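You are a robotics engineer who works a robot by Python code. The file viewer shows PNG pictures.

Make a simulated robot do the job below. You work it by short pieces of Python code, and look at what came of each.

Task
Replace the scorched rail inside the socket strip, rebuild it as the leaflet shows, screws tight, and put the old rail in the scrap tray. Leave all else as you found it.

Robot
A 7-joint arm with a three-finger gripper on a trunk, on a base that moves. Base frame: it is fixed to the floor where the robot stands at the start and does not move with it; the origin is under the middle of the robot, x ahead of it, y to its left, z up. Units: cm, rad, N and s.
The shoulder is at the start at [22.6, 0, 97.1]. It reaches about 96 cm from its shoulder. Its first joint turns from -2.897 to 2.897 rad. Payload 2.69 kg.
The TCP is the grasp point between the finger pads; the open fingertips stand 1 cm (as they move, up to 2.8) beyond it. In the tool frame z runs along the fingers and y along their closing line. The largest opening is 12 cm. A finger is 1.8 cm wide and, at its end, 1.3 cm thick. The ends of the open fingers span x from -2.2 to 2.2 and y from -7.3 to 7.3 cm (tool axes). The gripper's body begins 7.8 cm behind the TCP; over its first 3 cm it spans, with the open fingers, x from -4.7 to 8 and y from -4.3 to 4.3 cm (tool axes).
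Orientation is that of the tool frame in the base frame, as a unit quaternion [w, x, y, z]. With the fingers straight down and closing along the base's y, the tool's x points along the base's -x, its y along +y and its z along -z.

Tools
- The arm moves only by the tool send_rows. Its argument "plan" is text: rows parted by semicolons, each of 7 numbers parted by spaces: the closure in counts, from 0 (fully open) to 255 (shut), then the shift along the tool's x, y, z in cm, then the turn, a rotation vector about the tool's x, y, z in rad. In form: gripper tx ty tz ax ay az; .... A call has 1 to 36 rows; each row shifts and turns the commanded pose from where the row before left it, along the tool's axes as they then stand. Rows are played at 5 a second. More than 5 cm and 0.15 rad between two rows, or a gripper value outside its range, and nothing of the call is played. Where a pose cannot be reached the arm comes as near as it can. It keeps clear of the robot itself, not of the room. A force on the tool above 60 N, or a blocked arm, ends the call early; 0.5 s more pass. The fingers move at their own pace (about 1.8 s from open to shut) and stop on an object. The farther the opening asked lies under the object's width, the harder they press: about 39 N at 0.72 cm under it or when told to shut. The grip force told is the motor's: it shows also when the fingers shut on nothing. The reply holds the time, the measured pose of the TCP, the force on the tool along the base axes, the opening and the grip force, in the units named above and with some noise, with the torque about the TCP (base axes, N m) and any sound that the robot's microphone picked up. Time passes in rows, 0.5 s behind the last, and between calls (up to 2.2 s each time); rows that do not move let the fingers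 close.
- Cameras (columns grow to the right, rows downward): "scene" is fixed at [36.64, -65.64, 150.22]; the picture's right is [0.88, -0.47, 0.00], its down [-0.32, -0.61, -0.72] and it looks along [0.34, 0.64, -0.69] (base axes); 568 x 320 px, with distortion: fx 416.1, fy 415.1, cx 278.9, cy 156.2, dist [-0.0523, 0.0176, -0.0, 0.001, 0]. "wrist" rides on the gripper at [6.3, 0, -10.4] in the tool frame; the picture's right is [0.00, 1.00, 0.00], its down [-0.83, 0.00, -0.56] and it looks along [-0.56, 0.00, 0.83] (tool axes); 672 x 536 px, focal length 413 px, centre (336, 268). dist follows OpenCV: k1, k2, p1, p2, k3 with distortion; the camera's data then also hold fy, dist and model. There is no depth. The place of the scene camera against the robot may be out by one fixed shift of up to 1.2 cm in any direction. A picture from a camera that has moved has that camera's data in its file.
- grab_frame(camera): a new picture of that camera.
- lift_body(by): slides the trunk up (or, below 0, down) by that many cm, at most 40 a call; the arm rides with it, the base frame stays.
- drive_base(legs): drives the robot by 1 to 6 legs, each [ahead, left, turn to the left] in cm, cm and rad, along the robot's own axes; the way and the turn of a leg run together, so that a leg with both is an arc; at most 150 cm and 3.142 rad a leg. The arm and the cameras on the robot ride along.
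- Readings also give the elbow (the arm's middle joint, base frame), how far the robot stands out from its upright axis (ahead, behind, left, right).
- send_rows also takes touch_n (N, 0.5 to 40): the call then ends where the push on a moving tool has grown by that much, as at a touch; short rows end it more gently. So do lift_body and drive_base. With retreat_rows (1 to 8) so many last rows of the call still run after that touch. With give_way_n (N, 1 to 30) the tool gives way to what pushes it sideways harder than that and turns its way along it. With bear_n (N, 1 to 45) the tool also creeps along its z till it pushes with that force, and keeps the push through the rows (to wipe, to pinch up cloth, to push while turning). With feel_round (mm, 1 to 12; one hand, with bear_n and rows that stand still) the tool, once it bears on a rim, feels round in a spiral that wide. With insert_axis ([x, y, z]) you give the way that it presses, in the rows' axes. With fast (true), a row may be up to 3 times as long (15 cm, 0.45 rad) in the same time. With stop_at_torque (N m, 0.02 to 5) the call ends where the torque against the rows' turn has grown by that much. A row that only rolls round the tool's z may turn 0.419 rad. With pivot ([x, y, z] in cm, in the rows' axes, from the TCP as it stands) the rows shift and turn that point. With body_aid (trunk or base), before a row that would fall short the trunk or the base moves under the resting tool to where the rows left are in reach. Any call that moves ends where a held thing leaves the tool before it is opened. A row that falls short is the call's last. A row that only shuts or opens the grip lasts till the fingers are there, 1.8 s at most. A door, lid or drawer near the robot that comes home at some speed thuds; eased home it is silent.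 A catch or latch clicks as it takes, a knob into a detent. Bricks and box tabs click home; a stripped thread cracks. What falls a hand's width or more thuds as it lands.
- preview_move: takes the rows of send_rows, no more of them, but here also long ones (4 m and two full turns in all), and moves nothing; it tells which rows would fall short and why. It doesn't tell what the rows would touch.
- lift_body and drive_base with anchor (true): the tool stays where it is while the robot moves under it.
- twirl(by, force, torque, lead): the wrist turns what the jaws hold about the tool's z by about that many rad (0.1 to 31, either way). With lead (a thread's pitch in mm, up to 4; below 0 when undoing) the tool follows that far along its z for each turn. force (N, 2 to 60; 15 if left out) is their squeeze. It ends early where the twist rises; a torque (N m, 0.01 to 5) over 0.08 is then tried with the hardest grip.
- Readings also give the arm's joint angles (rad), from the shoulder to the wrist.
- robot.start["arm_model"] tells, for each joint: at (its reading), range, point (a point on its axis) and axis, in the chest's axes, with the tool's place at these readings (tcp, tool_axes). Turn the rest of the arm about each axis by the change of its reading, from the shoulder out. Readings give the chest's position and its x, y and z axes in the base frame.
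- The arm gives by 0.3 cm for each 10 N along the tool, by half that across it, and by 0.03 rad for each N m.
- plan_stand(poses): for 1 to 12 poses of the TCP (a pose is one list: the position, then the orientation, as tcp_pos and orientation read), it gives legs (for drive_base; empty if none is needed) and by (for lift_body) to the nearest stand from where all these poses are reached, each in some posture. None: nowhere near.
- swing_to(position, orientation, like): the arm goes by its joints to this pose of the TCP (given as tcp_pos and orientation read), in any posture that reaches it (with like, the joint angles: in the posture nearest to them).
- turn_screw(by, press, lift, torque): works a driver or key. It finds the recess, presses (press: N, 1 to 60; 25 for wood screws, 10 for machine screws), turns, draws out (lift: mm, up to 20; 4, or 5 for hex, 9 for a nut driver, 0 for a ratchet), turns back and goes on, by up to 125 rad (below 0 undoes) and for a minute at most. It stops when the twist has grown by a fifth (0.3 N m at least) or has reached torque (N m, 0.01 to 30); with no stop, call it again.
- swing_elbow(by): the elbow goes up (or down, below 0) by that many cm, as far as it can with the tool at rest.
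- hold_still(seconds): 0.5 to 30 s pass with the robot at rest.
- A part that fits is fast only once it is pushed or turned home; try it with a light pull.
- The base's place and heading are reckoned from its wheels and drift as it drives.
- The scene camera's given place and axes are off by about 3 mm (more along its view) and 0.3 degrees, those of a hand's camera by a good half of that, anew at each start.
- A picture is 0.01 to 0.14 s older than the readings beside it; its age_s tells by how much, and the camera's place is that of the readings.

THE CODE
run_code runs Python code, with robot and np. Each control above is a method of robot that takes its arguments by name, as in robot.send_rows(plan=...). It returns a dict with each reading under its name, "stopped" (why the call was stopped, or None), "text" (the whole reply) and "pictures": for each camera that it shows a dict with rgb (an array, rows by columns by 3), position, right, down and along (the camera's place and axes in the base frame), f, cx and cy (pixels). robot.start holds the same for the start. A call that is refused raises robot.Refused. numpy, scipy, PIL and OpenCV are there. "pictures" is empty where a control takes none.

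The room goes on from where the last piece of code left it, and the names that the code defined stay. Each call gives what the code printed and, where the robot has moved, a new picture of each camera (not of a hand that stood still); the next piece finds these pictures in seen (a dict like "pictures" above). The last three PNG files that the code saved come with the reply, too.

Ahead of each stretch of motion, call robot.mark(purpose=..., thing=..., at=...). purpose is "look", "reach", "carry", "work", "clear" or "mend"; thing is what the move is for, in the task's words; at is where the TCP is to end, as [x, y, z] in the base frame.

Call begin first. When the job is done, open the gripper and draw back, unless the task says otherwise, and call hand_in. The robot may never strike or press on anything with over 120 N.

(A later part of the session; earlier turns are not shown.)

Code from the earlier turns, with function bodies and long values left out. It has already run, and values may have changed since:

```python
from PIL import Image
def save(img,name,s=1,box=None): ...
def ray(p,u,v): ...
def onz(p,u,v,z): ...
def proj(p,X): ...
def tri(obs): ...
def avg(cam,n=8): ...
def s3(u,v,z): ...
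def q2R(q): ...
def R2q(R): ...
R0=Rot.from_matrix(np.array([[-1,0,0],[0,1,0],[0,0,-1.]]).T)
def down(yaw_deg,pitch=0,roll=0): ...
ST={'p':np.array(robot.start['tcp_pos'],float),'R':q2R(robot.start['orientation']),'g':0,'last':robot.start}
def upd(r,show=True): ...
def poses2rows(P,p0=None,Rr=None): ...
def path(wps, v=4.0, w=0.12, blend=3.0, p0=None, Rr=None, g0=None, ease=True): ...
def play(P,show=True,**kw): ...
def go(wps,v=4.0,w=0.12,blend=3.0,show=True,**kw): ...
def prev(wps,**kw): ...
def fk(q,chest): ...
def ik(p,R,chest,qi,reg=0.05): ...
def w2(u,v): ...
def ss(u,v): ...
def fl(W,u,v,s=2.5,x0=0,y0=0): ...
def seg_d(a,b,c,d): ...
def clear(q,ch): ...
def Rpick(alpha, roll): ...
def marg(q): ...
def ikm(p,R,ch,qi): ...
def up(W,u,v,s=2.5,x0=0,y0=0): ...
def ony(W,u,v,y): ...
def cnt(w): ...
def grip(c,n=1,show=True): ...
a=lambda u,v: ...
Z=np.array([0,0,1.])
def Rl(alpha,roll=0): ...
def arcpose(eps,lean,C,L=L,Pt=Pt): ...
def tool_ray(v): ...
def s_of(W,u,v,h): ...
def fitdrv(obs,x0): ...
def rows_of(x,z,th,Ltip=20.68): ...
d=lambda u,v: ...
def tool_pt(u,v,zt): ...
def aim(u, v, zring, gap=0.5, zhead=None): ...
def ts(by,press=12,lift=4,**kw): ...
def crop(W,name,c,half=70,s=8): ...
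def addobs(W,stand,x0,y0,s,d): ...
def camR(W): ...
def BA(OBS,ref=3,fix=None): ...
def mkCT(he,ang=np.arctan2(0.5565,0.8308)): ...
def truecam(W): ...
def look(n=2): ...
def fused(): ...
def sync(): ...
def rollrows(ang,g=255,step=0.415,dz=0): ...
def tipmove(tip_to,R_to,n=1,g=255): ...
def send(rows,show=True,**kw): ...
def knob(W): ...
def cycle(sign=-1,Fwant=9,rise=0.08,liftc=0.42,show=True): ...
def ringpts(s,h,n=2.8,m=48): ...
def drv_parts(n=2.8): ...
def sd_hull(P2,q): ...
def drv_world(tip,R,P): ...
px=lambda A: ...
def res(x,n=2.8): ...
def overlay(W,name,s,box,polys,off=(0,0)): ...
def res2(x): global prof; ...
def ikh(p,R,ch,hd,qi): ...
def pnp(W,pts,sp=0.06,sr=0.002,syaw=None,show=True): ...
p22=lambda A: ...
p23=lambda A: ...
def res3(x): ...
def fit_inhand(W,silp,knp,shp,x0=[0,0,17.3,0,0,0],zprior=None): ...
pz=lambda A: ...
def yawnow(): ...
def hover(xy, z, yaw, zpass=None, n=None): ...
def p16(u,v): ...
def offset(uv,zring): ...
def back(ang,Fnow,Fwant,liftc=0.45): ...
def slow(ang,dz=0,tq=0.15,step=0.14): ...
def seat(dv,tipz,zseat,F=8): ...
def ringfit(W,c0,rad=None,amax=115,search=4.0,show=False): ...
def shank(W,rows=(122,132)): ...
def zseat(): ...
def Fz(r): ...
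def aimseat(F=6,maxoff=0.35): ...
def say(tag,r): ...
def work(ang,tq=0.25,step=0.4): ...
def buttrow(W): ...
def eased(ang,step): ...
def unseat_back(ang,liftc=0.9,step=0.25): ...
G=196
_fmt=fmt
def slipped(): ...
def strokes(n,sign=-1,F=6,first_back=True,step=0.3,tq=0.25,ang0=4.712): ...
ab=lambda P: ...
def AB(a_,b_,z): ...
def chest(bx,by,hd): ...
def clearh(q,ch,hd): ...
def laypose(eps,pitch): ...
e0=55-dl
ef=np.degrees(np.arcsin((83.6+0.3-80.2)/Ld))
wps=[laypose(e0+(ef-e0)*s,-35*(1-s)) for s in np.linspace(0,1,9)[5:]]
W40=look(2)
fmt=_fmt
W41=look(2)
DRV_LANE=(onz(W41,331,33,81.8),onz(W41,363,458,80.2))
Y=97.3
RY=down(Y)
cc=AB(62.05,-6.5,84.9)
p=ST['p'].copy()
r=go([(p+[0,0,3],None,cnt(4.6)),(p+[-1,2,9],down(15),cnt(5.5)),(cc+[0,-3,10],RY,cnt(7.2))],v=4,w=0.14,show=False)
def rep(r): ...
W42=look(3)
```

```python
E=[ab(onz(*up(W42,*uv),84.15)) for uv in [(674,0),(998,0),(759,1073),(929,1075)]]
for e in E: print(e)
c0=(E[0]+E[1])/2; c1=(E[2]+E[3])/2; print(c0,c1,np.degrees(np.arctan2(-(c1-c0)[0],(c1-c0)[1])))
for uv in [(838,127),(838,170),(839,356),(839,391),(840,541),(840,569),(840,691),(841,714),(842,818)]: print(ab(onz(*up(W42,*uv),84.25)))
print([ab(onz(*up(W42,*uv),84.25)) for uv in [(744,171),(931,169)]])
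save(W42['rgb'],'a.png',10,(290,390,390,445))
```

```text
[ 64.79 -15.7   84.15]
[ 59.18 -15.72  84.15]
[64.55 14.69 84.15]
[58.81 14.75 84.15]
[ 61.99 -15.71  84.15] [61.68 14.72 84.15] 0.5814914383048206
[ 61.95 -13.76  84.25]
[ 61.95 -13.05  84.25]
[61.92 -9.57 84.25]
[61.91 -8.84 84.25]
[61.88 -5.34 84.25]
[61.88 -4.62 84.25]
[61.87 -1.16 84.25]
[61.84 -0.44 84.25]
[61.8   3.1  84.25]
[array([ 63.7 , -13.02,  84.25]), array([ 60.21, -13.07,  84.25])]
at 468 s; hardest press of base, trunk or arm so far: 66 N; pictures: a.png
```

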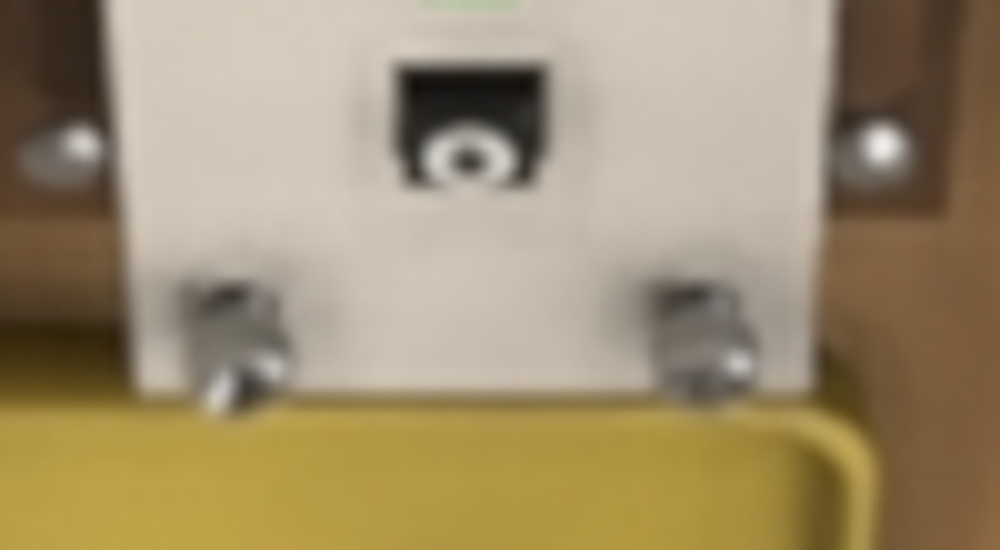

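```python
SY=7.88
def setframe(O_,yaw):
    global SO,SU,SV,SY
    SO=np.array([O_[0],O_[1],0.]); SY=yaw; SU=np.array([np.cos(np.radians(yaw)),np.sin(np.radians(yaw)),0]); SV=np.array([-SU[1],SU[0],0])
setframe(AB(61.89,-6.4,0),7.88)
def SP(u,v,z): return SO+u*SU+v*SV+z*Z
def sp(P): return np.array([(P-SO)@SU,(P-SO)@SV,P[2]])
FC=np.array([0.05,0.12,0])
RY=down(SY+90)
tcp=SP(0,0,84.95)-RY.apply(FC)
r=go([(tcp+[0,0,4],RY,cnt(7.0)),(tcp,RY,cnt(6.8))],v=3,show=False); sync(); rep(r); print(sp(ST['p']))
W43=look(2); save(W43['rgb'],'a.png',2)
```

```text
t 469.7 ab [61.93 -6.35 84.82] ypr [98.   -0.07  0.13] F [ 0.1 -0.2 -0.8] T [0.04, 0.02, -0.01] w 6.86 gf 0.0 q [-0.51  1.73  2.32  1.52  0.23] 
[ 0.04  0.05 84.82]
at 470 s; hardest press of base, trunk or arm so far: 66 N; pictures: scene, wrist, a.png
```

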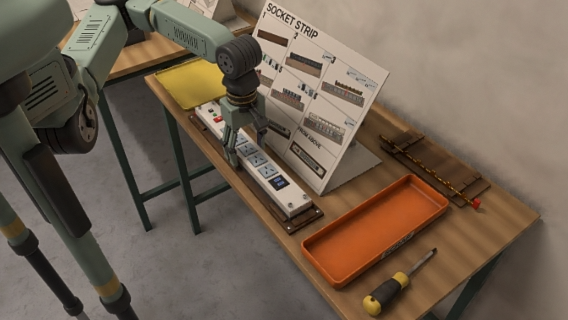

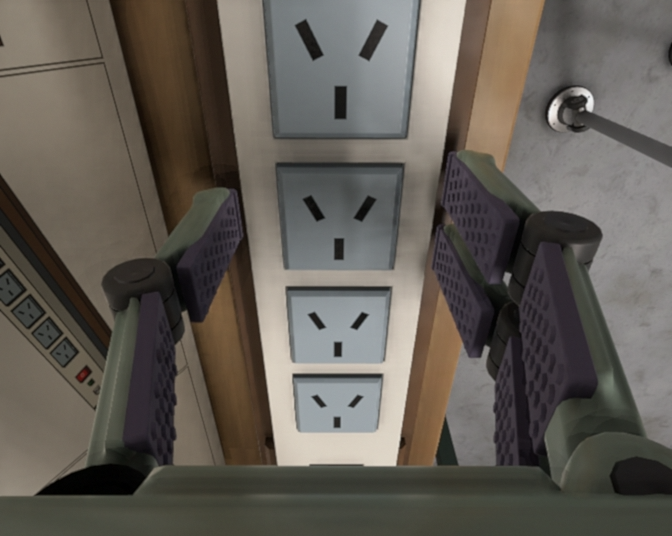

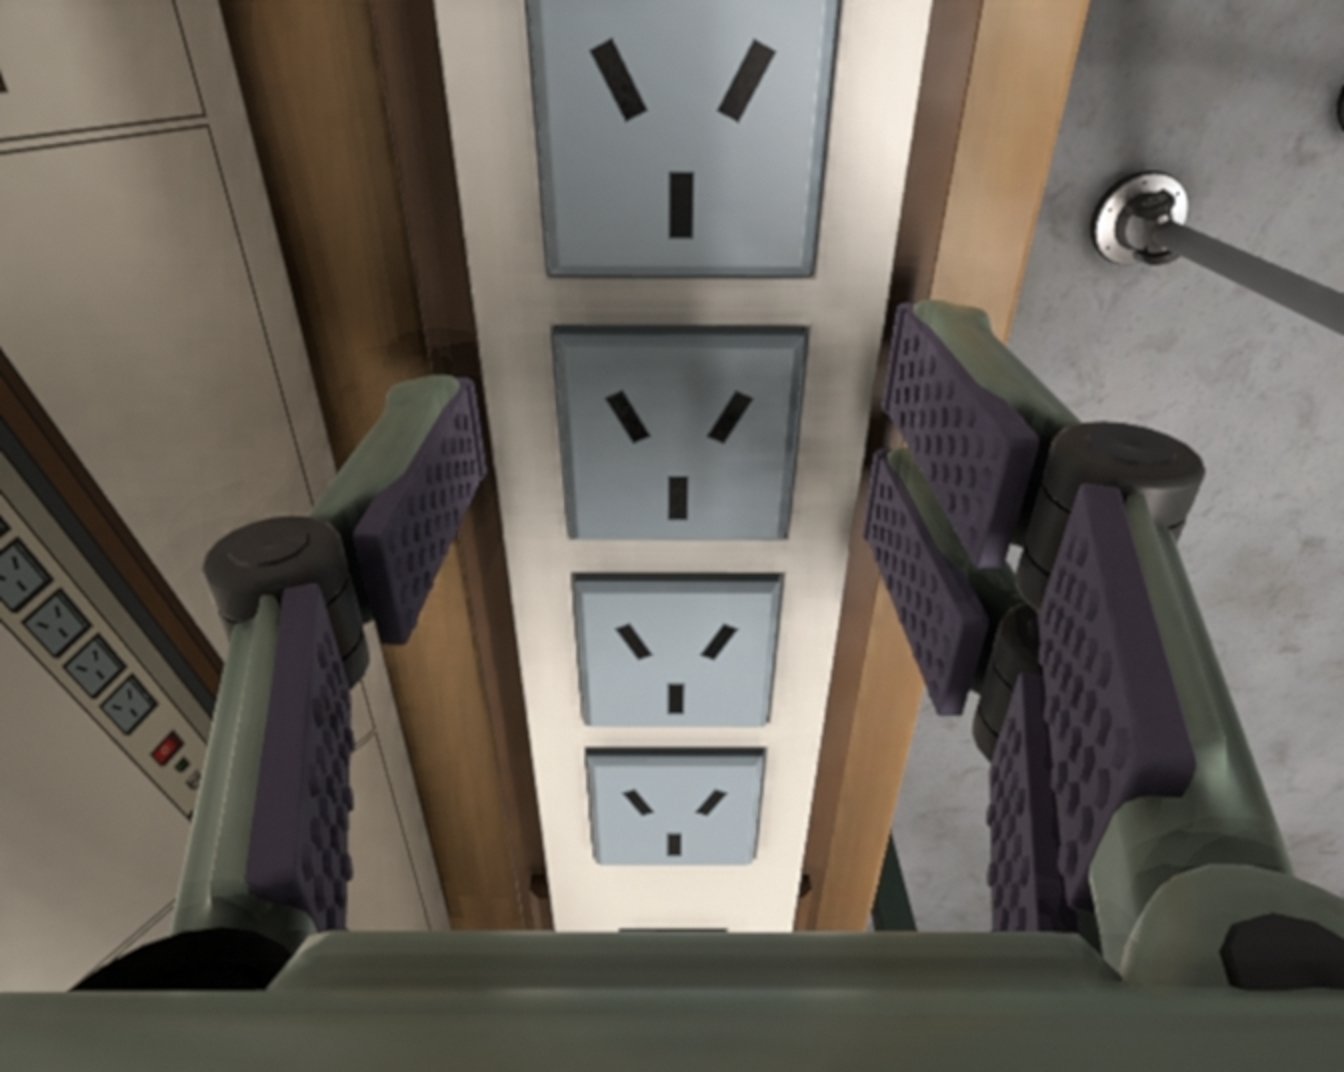

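```python
print(ST['p'],ST['g'], sp(ST['p']))
W=look(4); save(W['rgb'],'w.png',1.5)
S=avg('scene',6); save(S['rgb'],'s.png',2.5)
```

```text
[62.23  1.57 84.82] 110 [ 0.04  0.05 84.82]
at 470 s; hardest press of base, trunk or arm so far: 66 N; pictures: w.png, s.png
```

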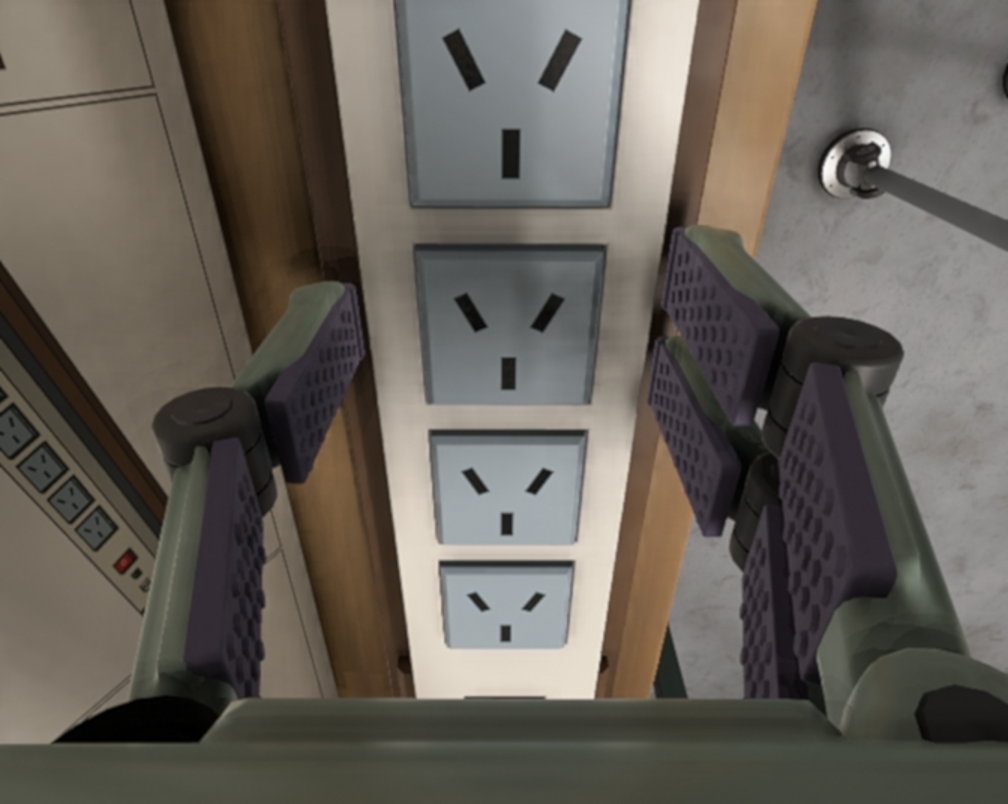

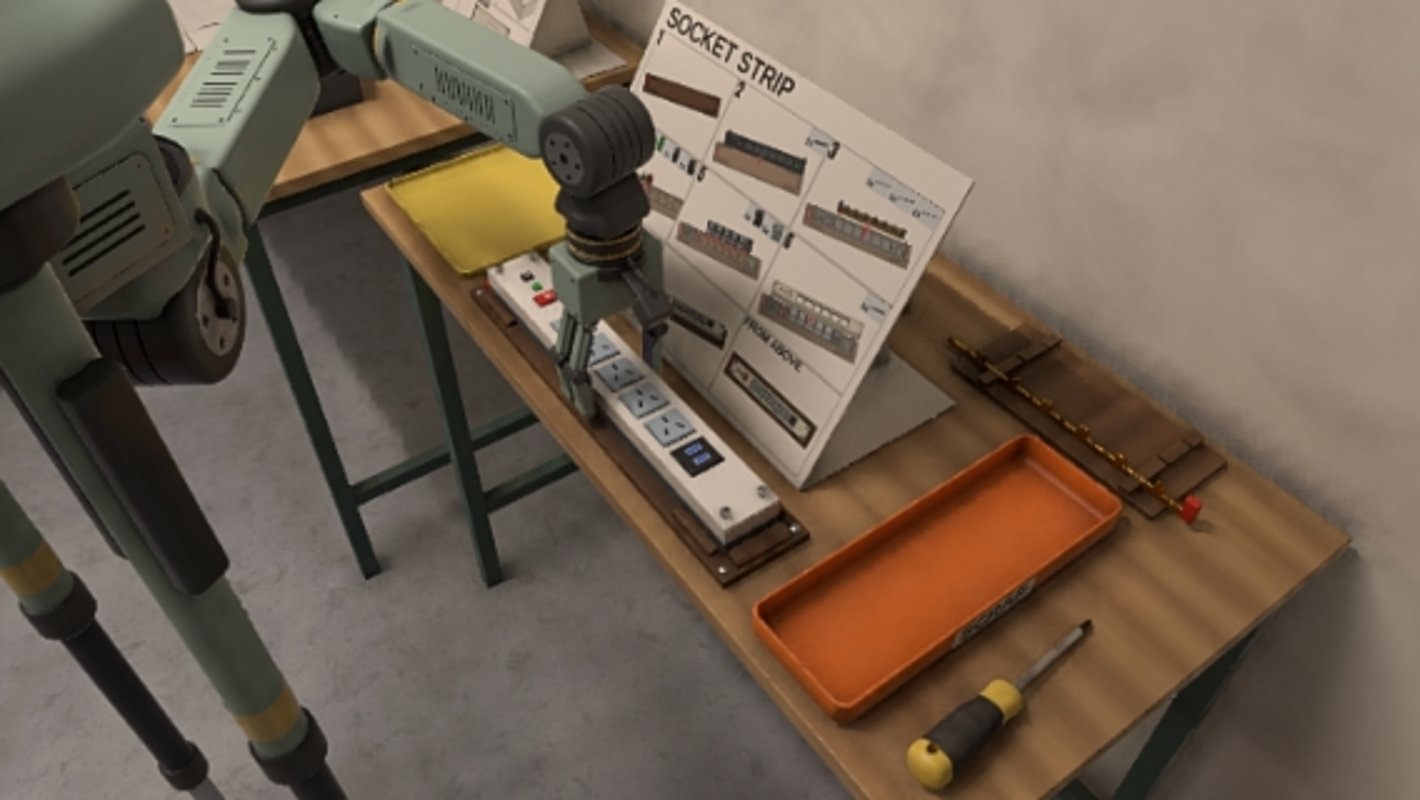

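```python
Wc0=look(6); Sc0=avg('scene',8)
robot.mark(purpose='reach',thing='cover',at=list(map(float,ST['p'])))
ST['g']=cnt(5.2)
r=send([fmt(ST['g'])]*3)
COV_GRASP=(ST['p'].copy(),ST['R'],r['gripper_width'])
Wc1=look(6)
print(sp(ST['p']))
save(Wc1['rgb'],'w.png',1.5)
```

```text
t 470.8 ab [61.96 -6.36 84.82] ypr [98.   -0.08  0.15] F [0.08 0.01 0.17] T [-0.15, -0.2, -0.01] w 5.59 gf 19.1 q [-0.51  1.73  2.32  1.52  0.23] 
[ 0.07  0.04 84.82]
at 471 s; hardest press of base, trunk or arm so far: 66 N; pictures: scene, wrist, w.png
```

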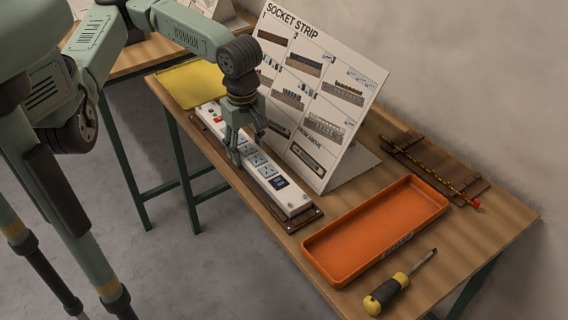

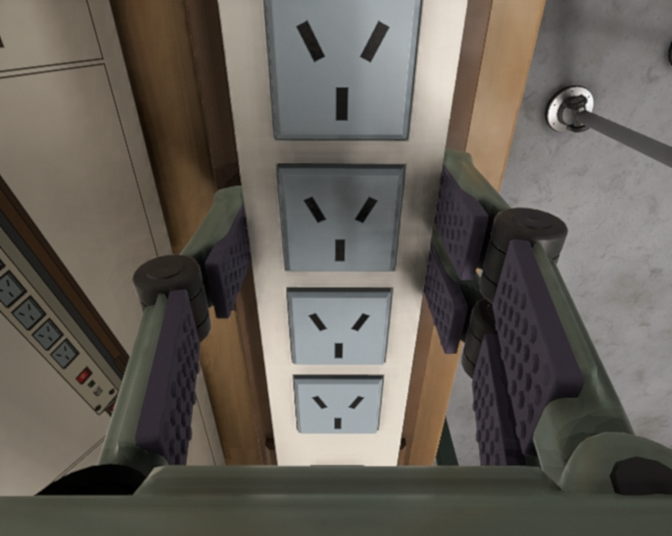

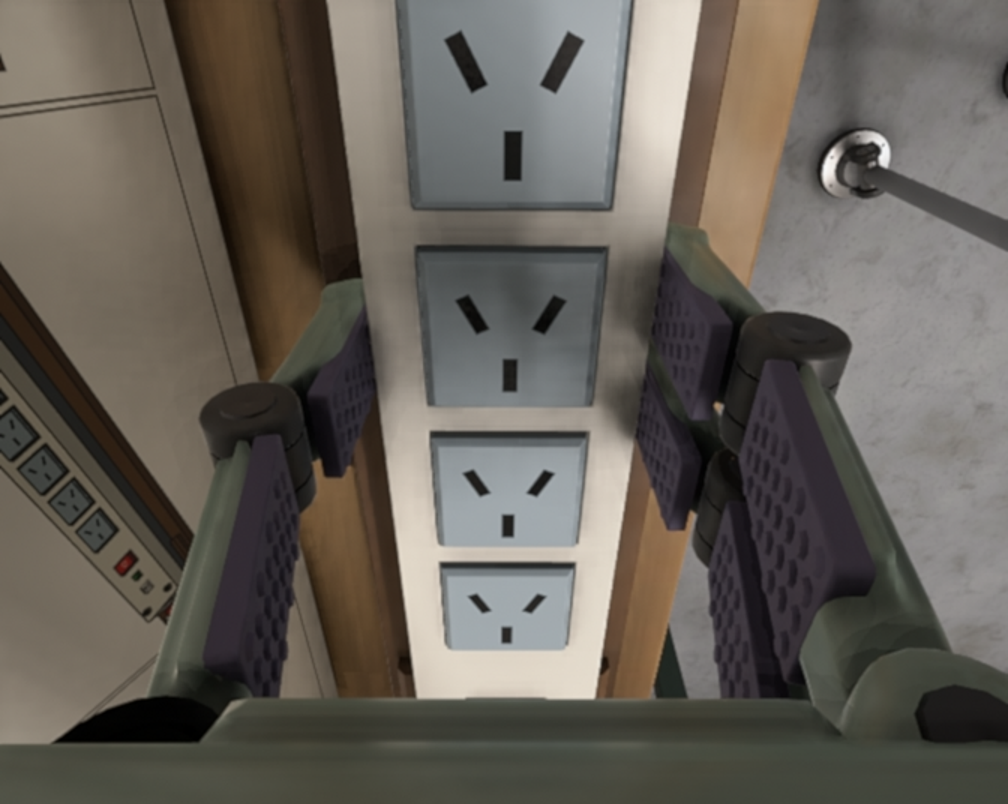

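```python
robot.mark(purpose='carry',thing='cover',at=list(map(float,AB(73.5,37,83.7))))
g=ST['g']
r=send([fmt(g,(0,0,-0.15)),fmt(g,(0,0,-0.25)),fmt(g,(0,0,-0.3)),fmt(g,(0,0,-0.35)),fmt(g,(0,0,-0.35)),fmt(g),fmt(g)],touch_n=8)
print(r['text'])
Wc2=look(6); Sc2=avg('scene',8)
save(Wc2['rgb'],'w.png',1.5)
save(Sc2['rgb'],'s.png',6,(170,85,340,240))
```

```text
t 472.4 ab [61.96 -6.41 86.27] ypr [98.01 -0.07  0.33] F [-0.04 -0.03 -5.36] T [0.02, -0.02, 0.01] w 5.59 gf 19.2 q [-0.51  1.75  2.31  1.54  0.24] 
time_s: 472.4
tcp_pos: [62.16, 1.52, 86.35]
orientation: [0.002, 0.754, -0.657, -0.002]
wrist_force: [0.6, -0.3, -4.7]
mean force: [-0.04, -0.03, -5.36]
torque: [0.02, -0.02, 0.01]
gripper_width: 5.59
grip_force: 19.2
joint angles: [-0.511, 1.749, 1.45, 2.307, 1.354, 1.543, 0.236]
elbow: [45.7, 33.98, 110.17]
joints allow a turn about the tool's z of: [2.793, -3.316]
trunk travel left (down, up): [-61.0, 0.4]
robot x, y, heading: [8.88, -8.91, 0.605]
stands out: [61.7, 30.6, 30.6, 30.6]
chest position: [19.1, -2.06, 103.39]
chest axes: [[0.8208, 0.5712, -0.0003], [-0.5712, 0.8208, 0.0001], [0.0003, 0.0001, 1.0]]
hardest press of base, trunk or arm so far: 66 N
stops so far: 1
at 472 s; hardest press of base, trunk or arm so far: 66 N; pictures: scene, wrist, w.png, s.png
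```

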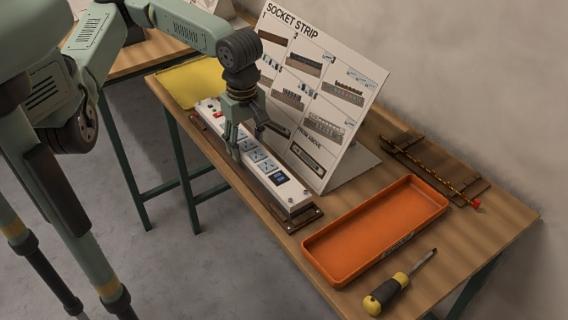

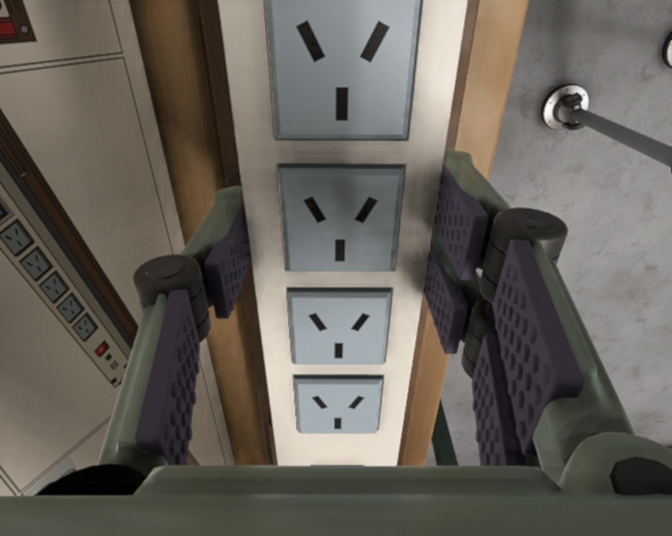

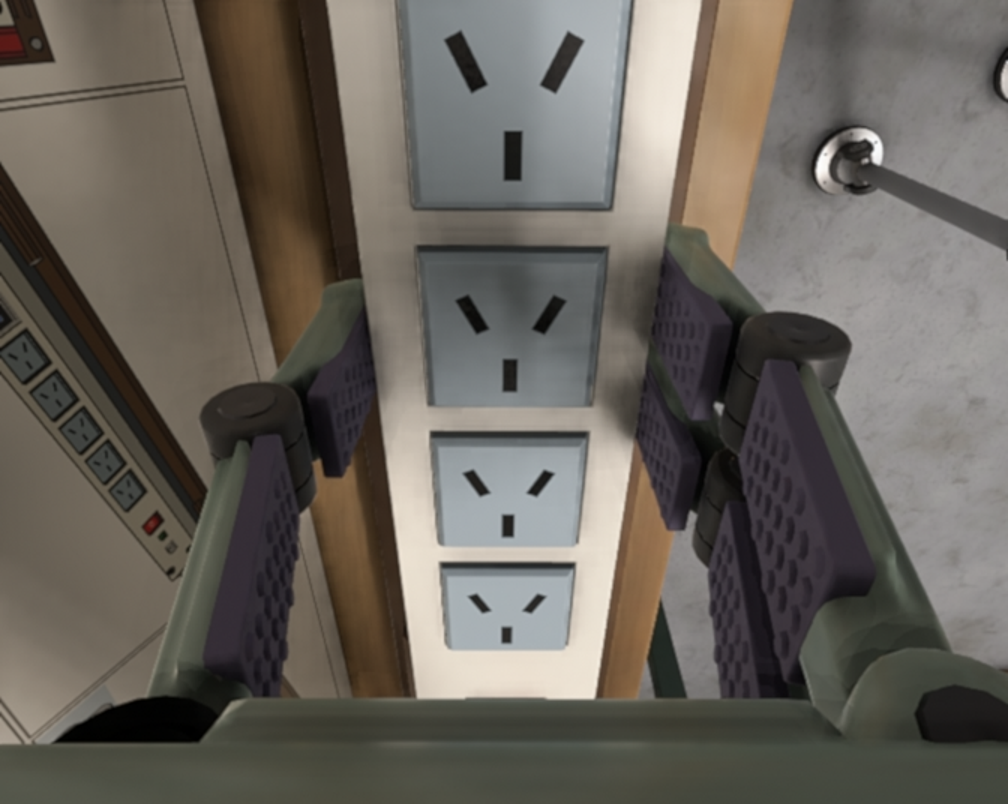

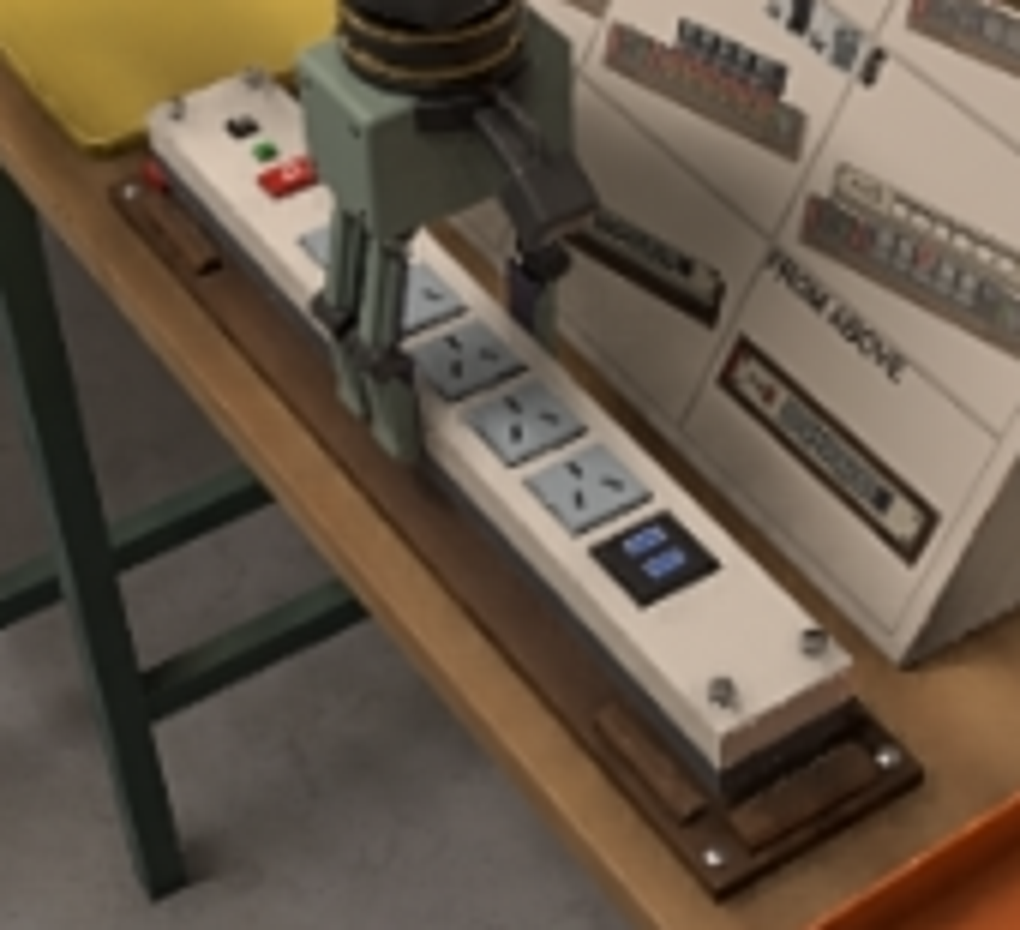

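```python
Sc2=avg('scene',24)
def gam(im,g=0.6): return 255*(np.clip(im,0,255)/255)**g
A_=Image.fromarray(gam(Sc0['rgb']).astype(np.uint8)).crop((215,130,275,190)).resize((720,720),Image.LANCZOS)
B_=Image.fromarray(gam(Sc2['rgb']).astype(np.uint8)).crop((215,130,275,190)).resize((720,720),Image.LANCZOS)
im=Image.new('RGB',(1440,720)); im.paste(A_,(0,0)); im.paste(B_,(720,0)); im.save('a.png')
A_=Image.fromarray(gam(Sc0['rgb']).astype(np.uint8)).crop((265,175,330,240)).resize((720,720),Image.LANCZOS)
B_=Image.fromarray(gam(Sc2['rgb']).astype(np.uint8)).crop((265,175,330,240)).resize((720,720),Image.LANCZOS)
im=Image.new('RGB',(1440,720)); im.paste(A_,(0,0)); im.paste(B_,(720,0)); im.save('b.png')
A_=Image.fromarray(gam(Sc0['rgb']).astype(np.uint8)).crop((182,88,232,138)).resize((720,720),Image.LANCZOS)
B_=Image.fromarray(gam(Sc2['rgb']).astype(np.uint8)).crop((182,88,232,138)).resize((720,720),Image.LANCZOS)
im=Image.new('RGB',(1440,720)); im.paste(A_,(0,0)); im.paste(B_,(720,0)); im.save('c.png')
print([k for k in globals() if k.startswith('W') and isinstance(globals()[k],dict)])
import os; print(sorted(os.listdir('.')))
```

```text
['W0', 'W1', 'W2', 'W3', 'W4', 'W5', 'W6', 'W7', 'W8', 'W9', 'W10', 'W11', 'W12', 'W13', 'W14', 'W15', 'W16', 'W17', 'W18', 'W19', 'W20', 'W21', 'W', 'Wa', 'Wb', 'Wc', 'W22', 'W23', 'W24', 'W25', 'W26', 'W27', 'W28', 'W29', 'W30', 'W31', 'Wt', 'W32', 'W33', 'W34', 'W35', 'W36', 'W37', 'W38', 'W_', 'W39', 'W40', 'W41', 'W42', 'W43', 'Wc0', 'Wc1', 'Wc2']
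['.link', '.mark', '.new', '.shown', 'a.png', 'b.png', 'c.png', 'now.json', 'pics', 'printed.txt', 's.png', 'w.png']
at 472 s; hardest press of base, trunk or arm so far: 66 N; pictures: a.png, b.png, c.png
```

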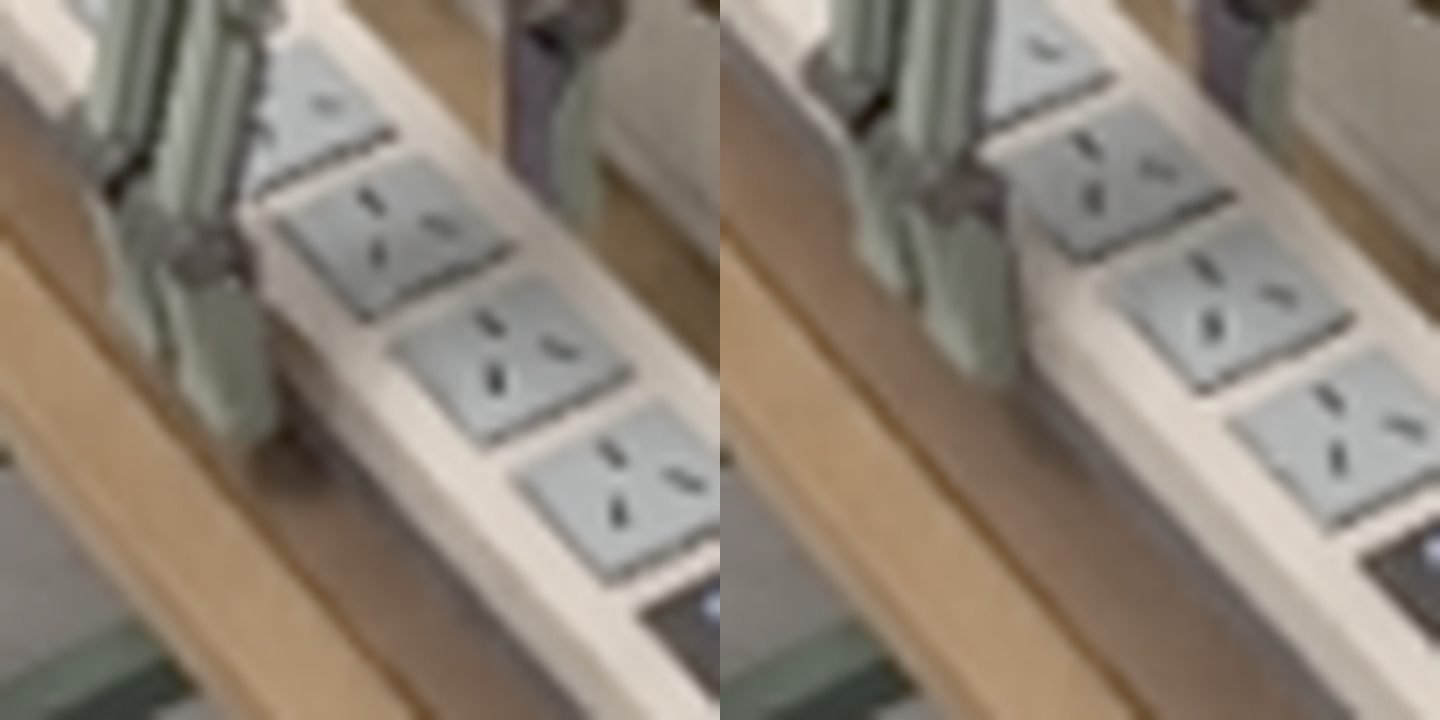

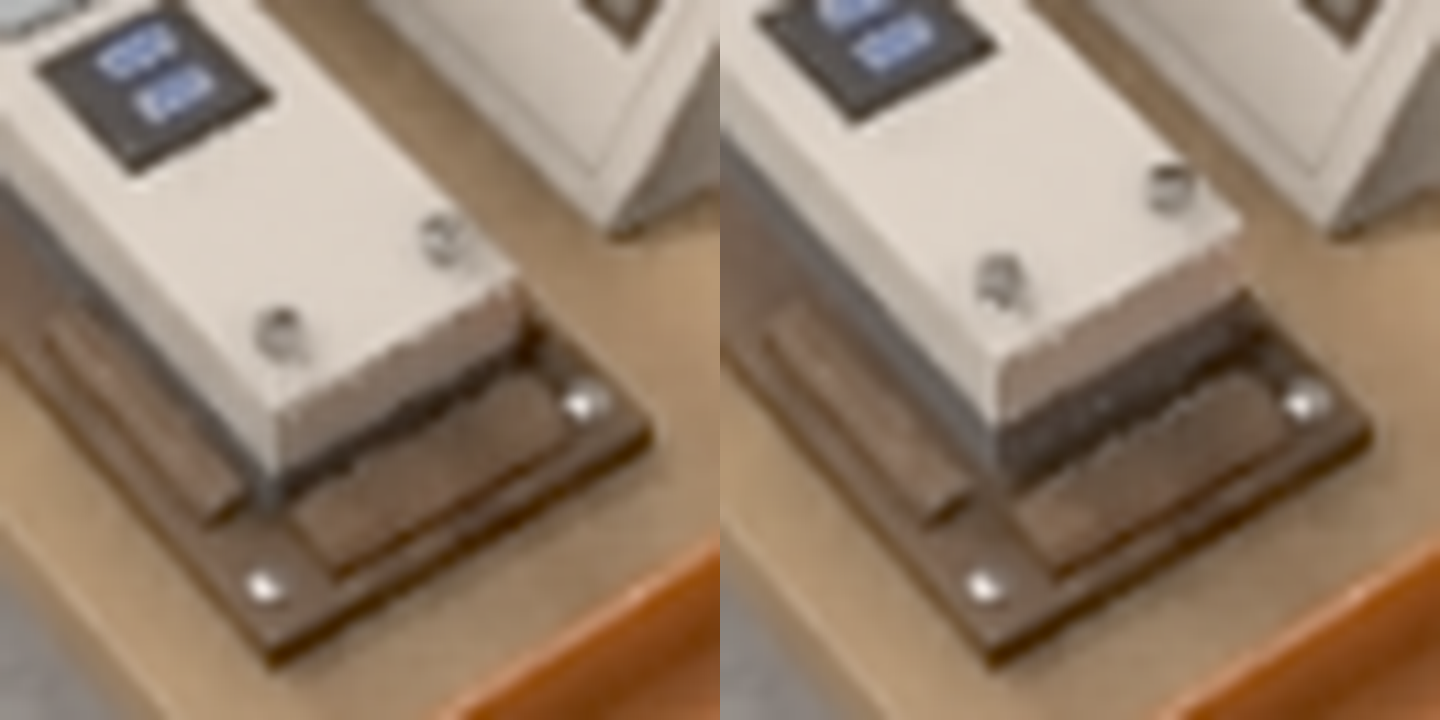

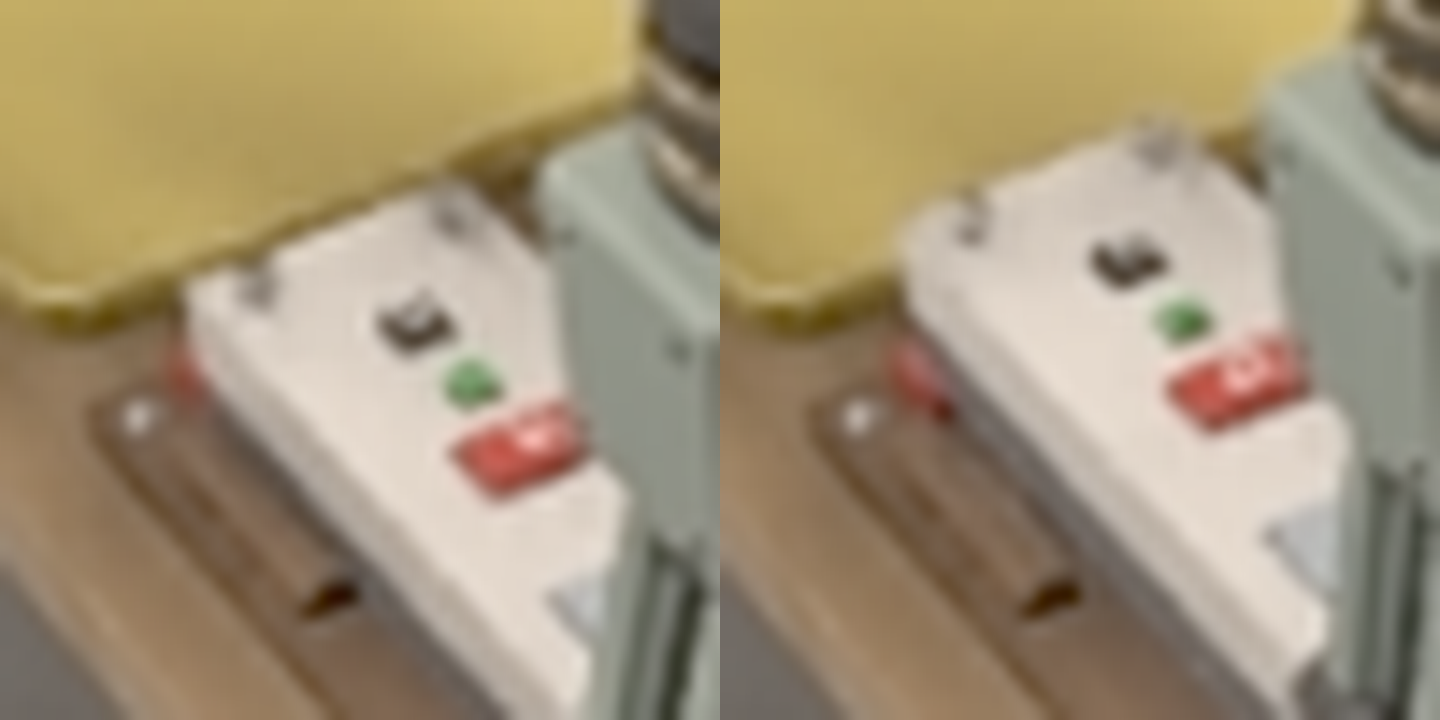

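```python
robot.mark(purpose='mend',thing='cover',at=list(map(float,SP(0.05,0.05,84.82))))
g=ST['g']
r=send([fmt(g,(0,0,0.35)),fmt(g,(0,0,0.35)),fmt(g,(0,0,0.3)),fmt(g,(0,0,0.25)),fmt(g,(0,0,0.15)),fmt(g),fmt(g)],touch_n=12)
Wc3=look(6); Sc3=avg('scene',8)
print(sp(ST['p']))
d_=np.abs(Sc3['rgb']-Sc0['rgb']).mean(2)
save(np.clip(d_*6,0,255),'a.png',4,(170,85,340,240))
save(Wc3['rgb'],'w.png',1.5)
```

```text
t 474.0 ab [62.01 -6.32 84.91] ypr [98.1   0.19  0.35] F [ 0.33 -1.22 -3.83] T [-0.15, -0.07, 0.0] w 5.59 gf 18.6 q [-0.51  1.73  2.32  1.52  0.23] 
[ 0.12  0.07 84.91]
at 474 s; hardest press of base, trunk or arm so far: 66 N; pictures: scene, wrist, a.png, w.png
```

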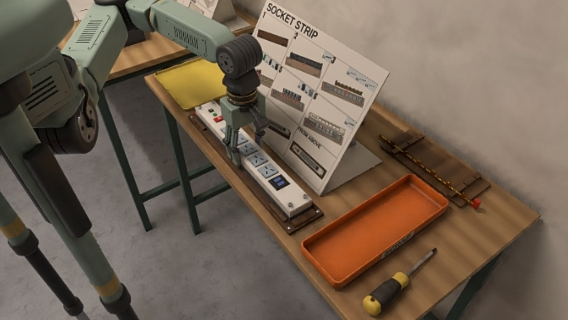

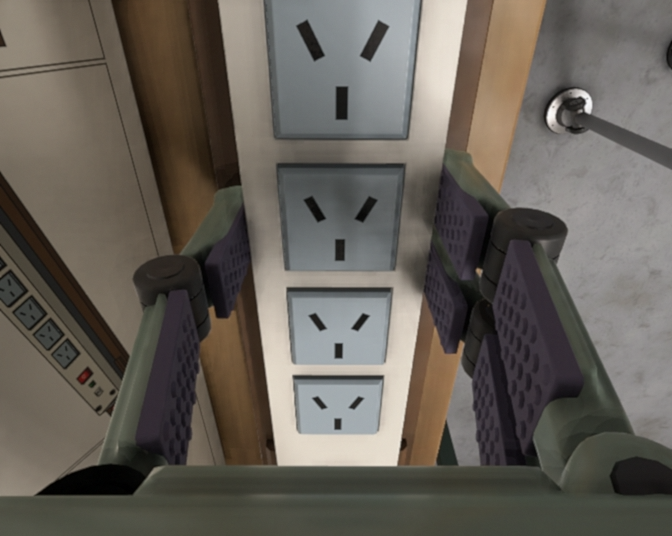

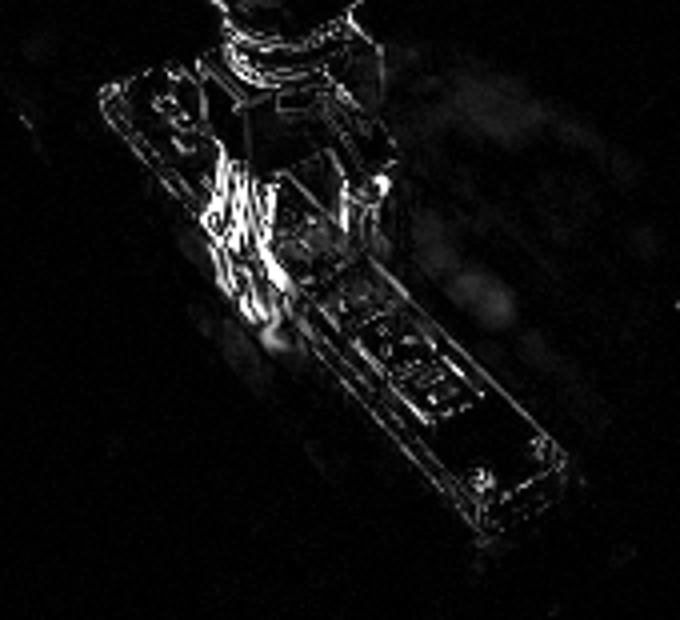

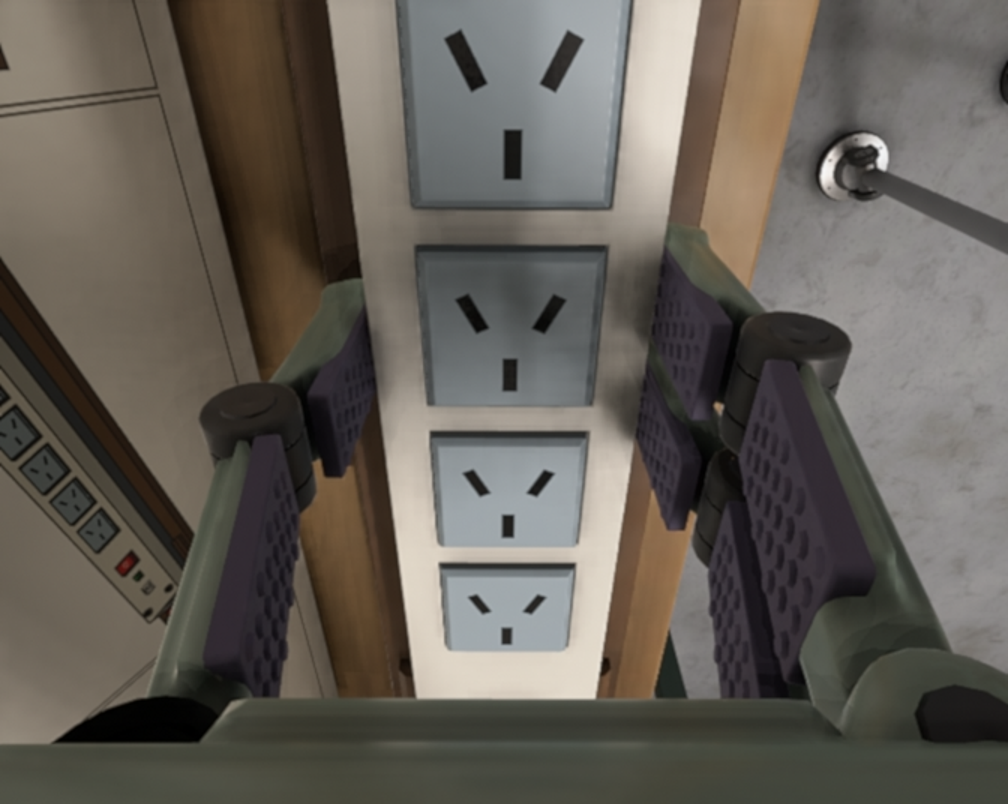

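```python
g=ST['g']; go_=cnt(6.3)
robot.mark(purpose='mend',thing='cover',at=list(map(float,SP(0.05,0.05,85.6))))
r=send([fmt(g,(0,0,0.1)),fmt(go_),fmt(go_,(0,0,-0.4)),fmt(go_,(0,0,-0.4)),fmt(g),fmt(g),fmt(g)])
Wc4=look(6)
COV_GRASP=(ST['p'].copy(),ST['R'],r['gripper_width'])
print(sp(ST['p']))
robot.mark(purpose='carry',thing='cover',at=list(map(float,AB(73.5,37,84.3))))
r=send([fmt(g,(0,0,-0.15)),fmt(g,(0,0,-0.2)),fmt(g,(0,0,-0.2)),fmt(g),fmt(g),fmt(g)],touch_n=8)
Wc5=look(6); Sc5=avg('scene',12)
save(Wc4['rgb'],'a.png',1.5);save(Wc5['rgb'],'w.png',1.5)
save(gam(Sc5['rgb']),'s.png',6,(170,85,340,240))
```

```text
t 476.7 ab [62.04 -6.36 85.54] ypr [98.04 -0.03  0.47] F [0.26 0.11 0.18] T [0.0, 0.02, -0.02] w 5.59 gf 19.1 q [-0.51  1.74  2.31  1.53  0.24] 
[ 0.15  0.03 85.54]
t 478.1 ab [62.02 -6.26 85.98] ypr [98.03 -0.05  0.36] F [-0.19 -0.57 -3.59] T [0.04, -0.02, 0.03] w 5.59 gf 19.3 q [-0.51  1.75  2.31  1.54  0.24]
at 478 s; hardest press of base, trunk or arm so far: 66 N; pictures: scene, wrist, a.png, w.png, s.png
```

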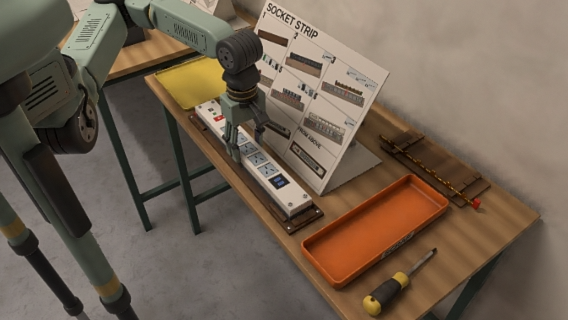

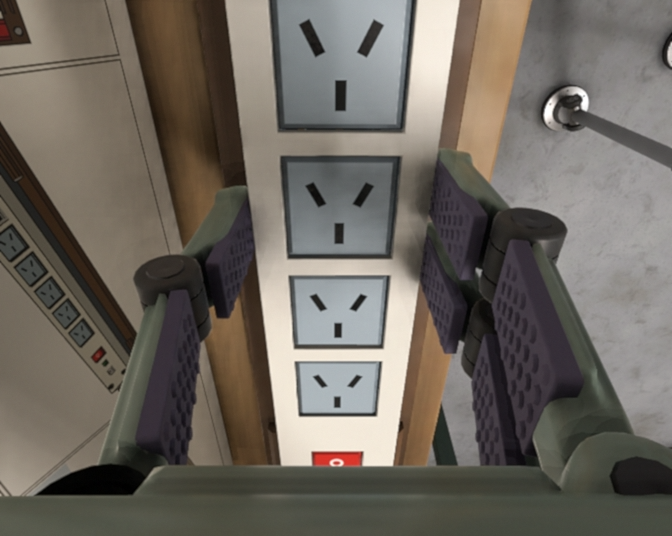

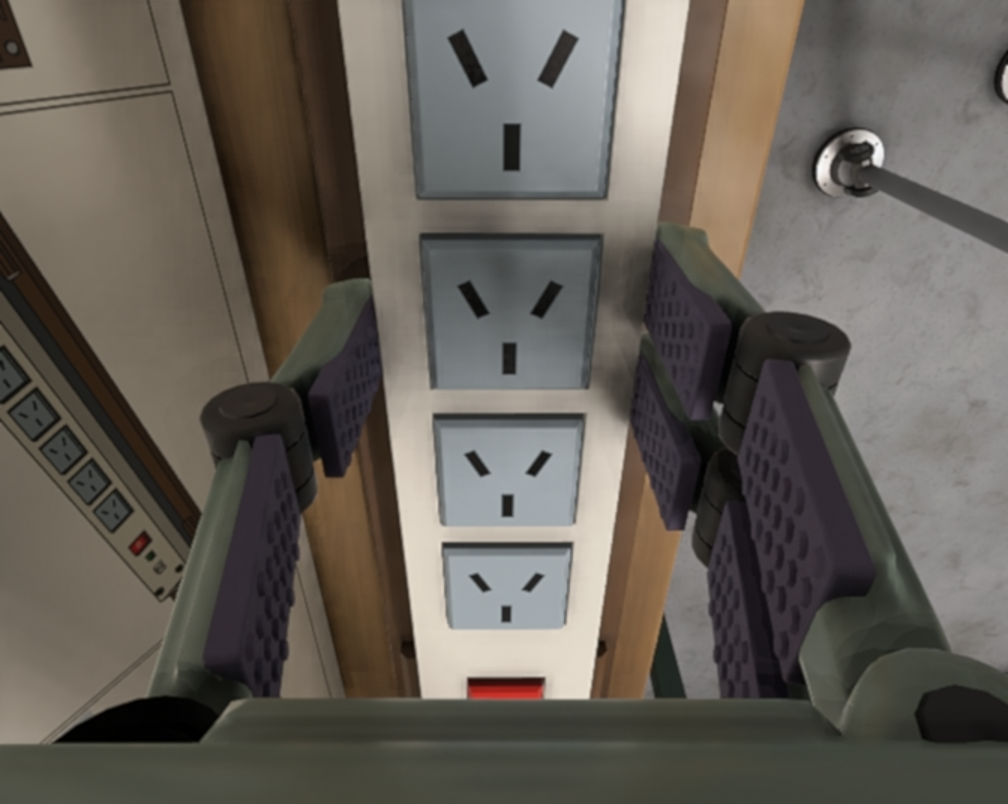

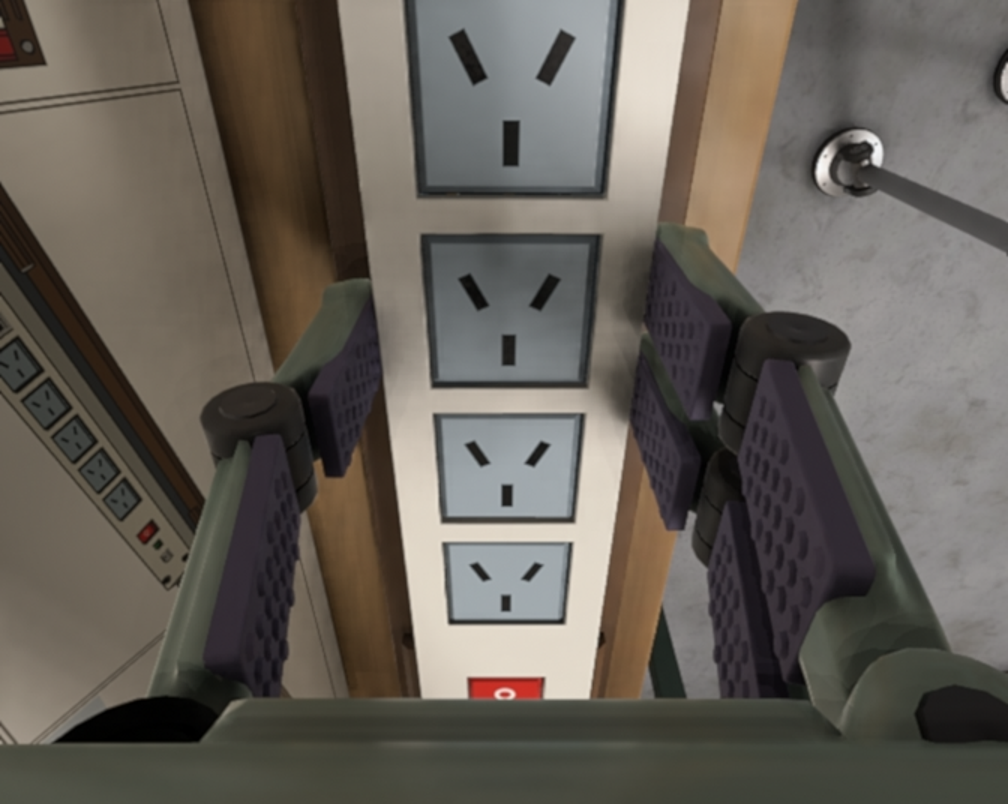

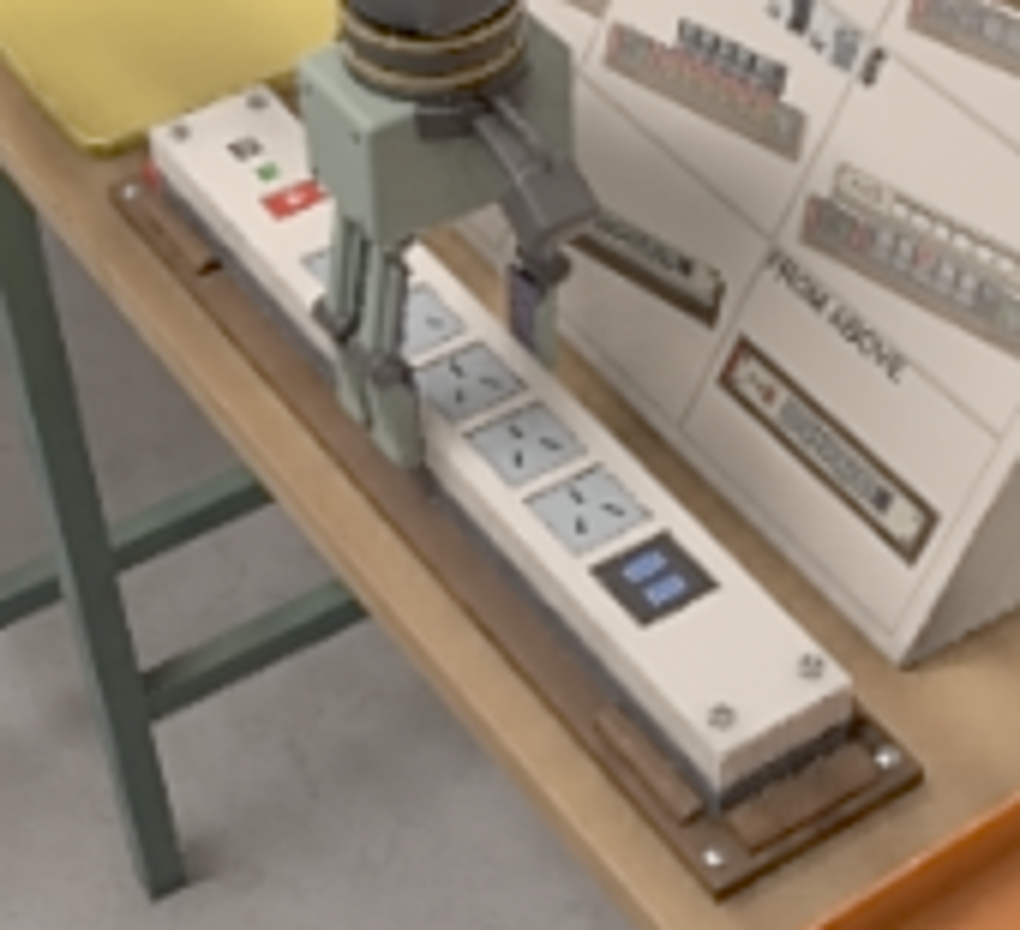

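```python
r=send([fmt(g,(0,0,-0.15)),fmt(g,(0,0,-0.15)),fmt(g,(0,0,-0.1)),fmt(g),fmt(g),fmt(g),fmt(g)],touch_n=8)
Wc6=look(6); Sc6=avg('scene',12)
save(Wc6['rgb'],'w.png',1.5)
save(gam(Sc6['rgb']),'s.png',6,(170,85,340,240))
```

```text
t 479.7 ab [62.06 -6.4  86.27] ypr [98.04 -0.08  0.26] F [ 1.78  0.   -5.76] T [0.0, -0.07, -0.04] w 5.59 gf 19.2 q [-0.51  1.75  2.31  1.54  0.24]
at 480 s; hardest press of base, trunk or arm so far: 66 N; pictures: scene, wrist, w.png, s.png
```

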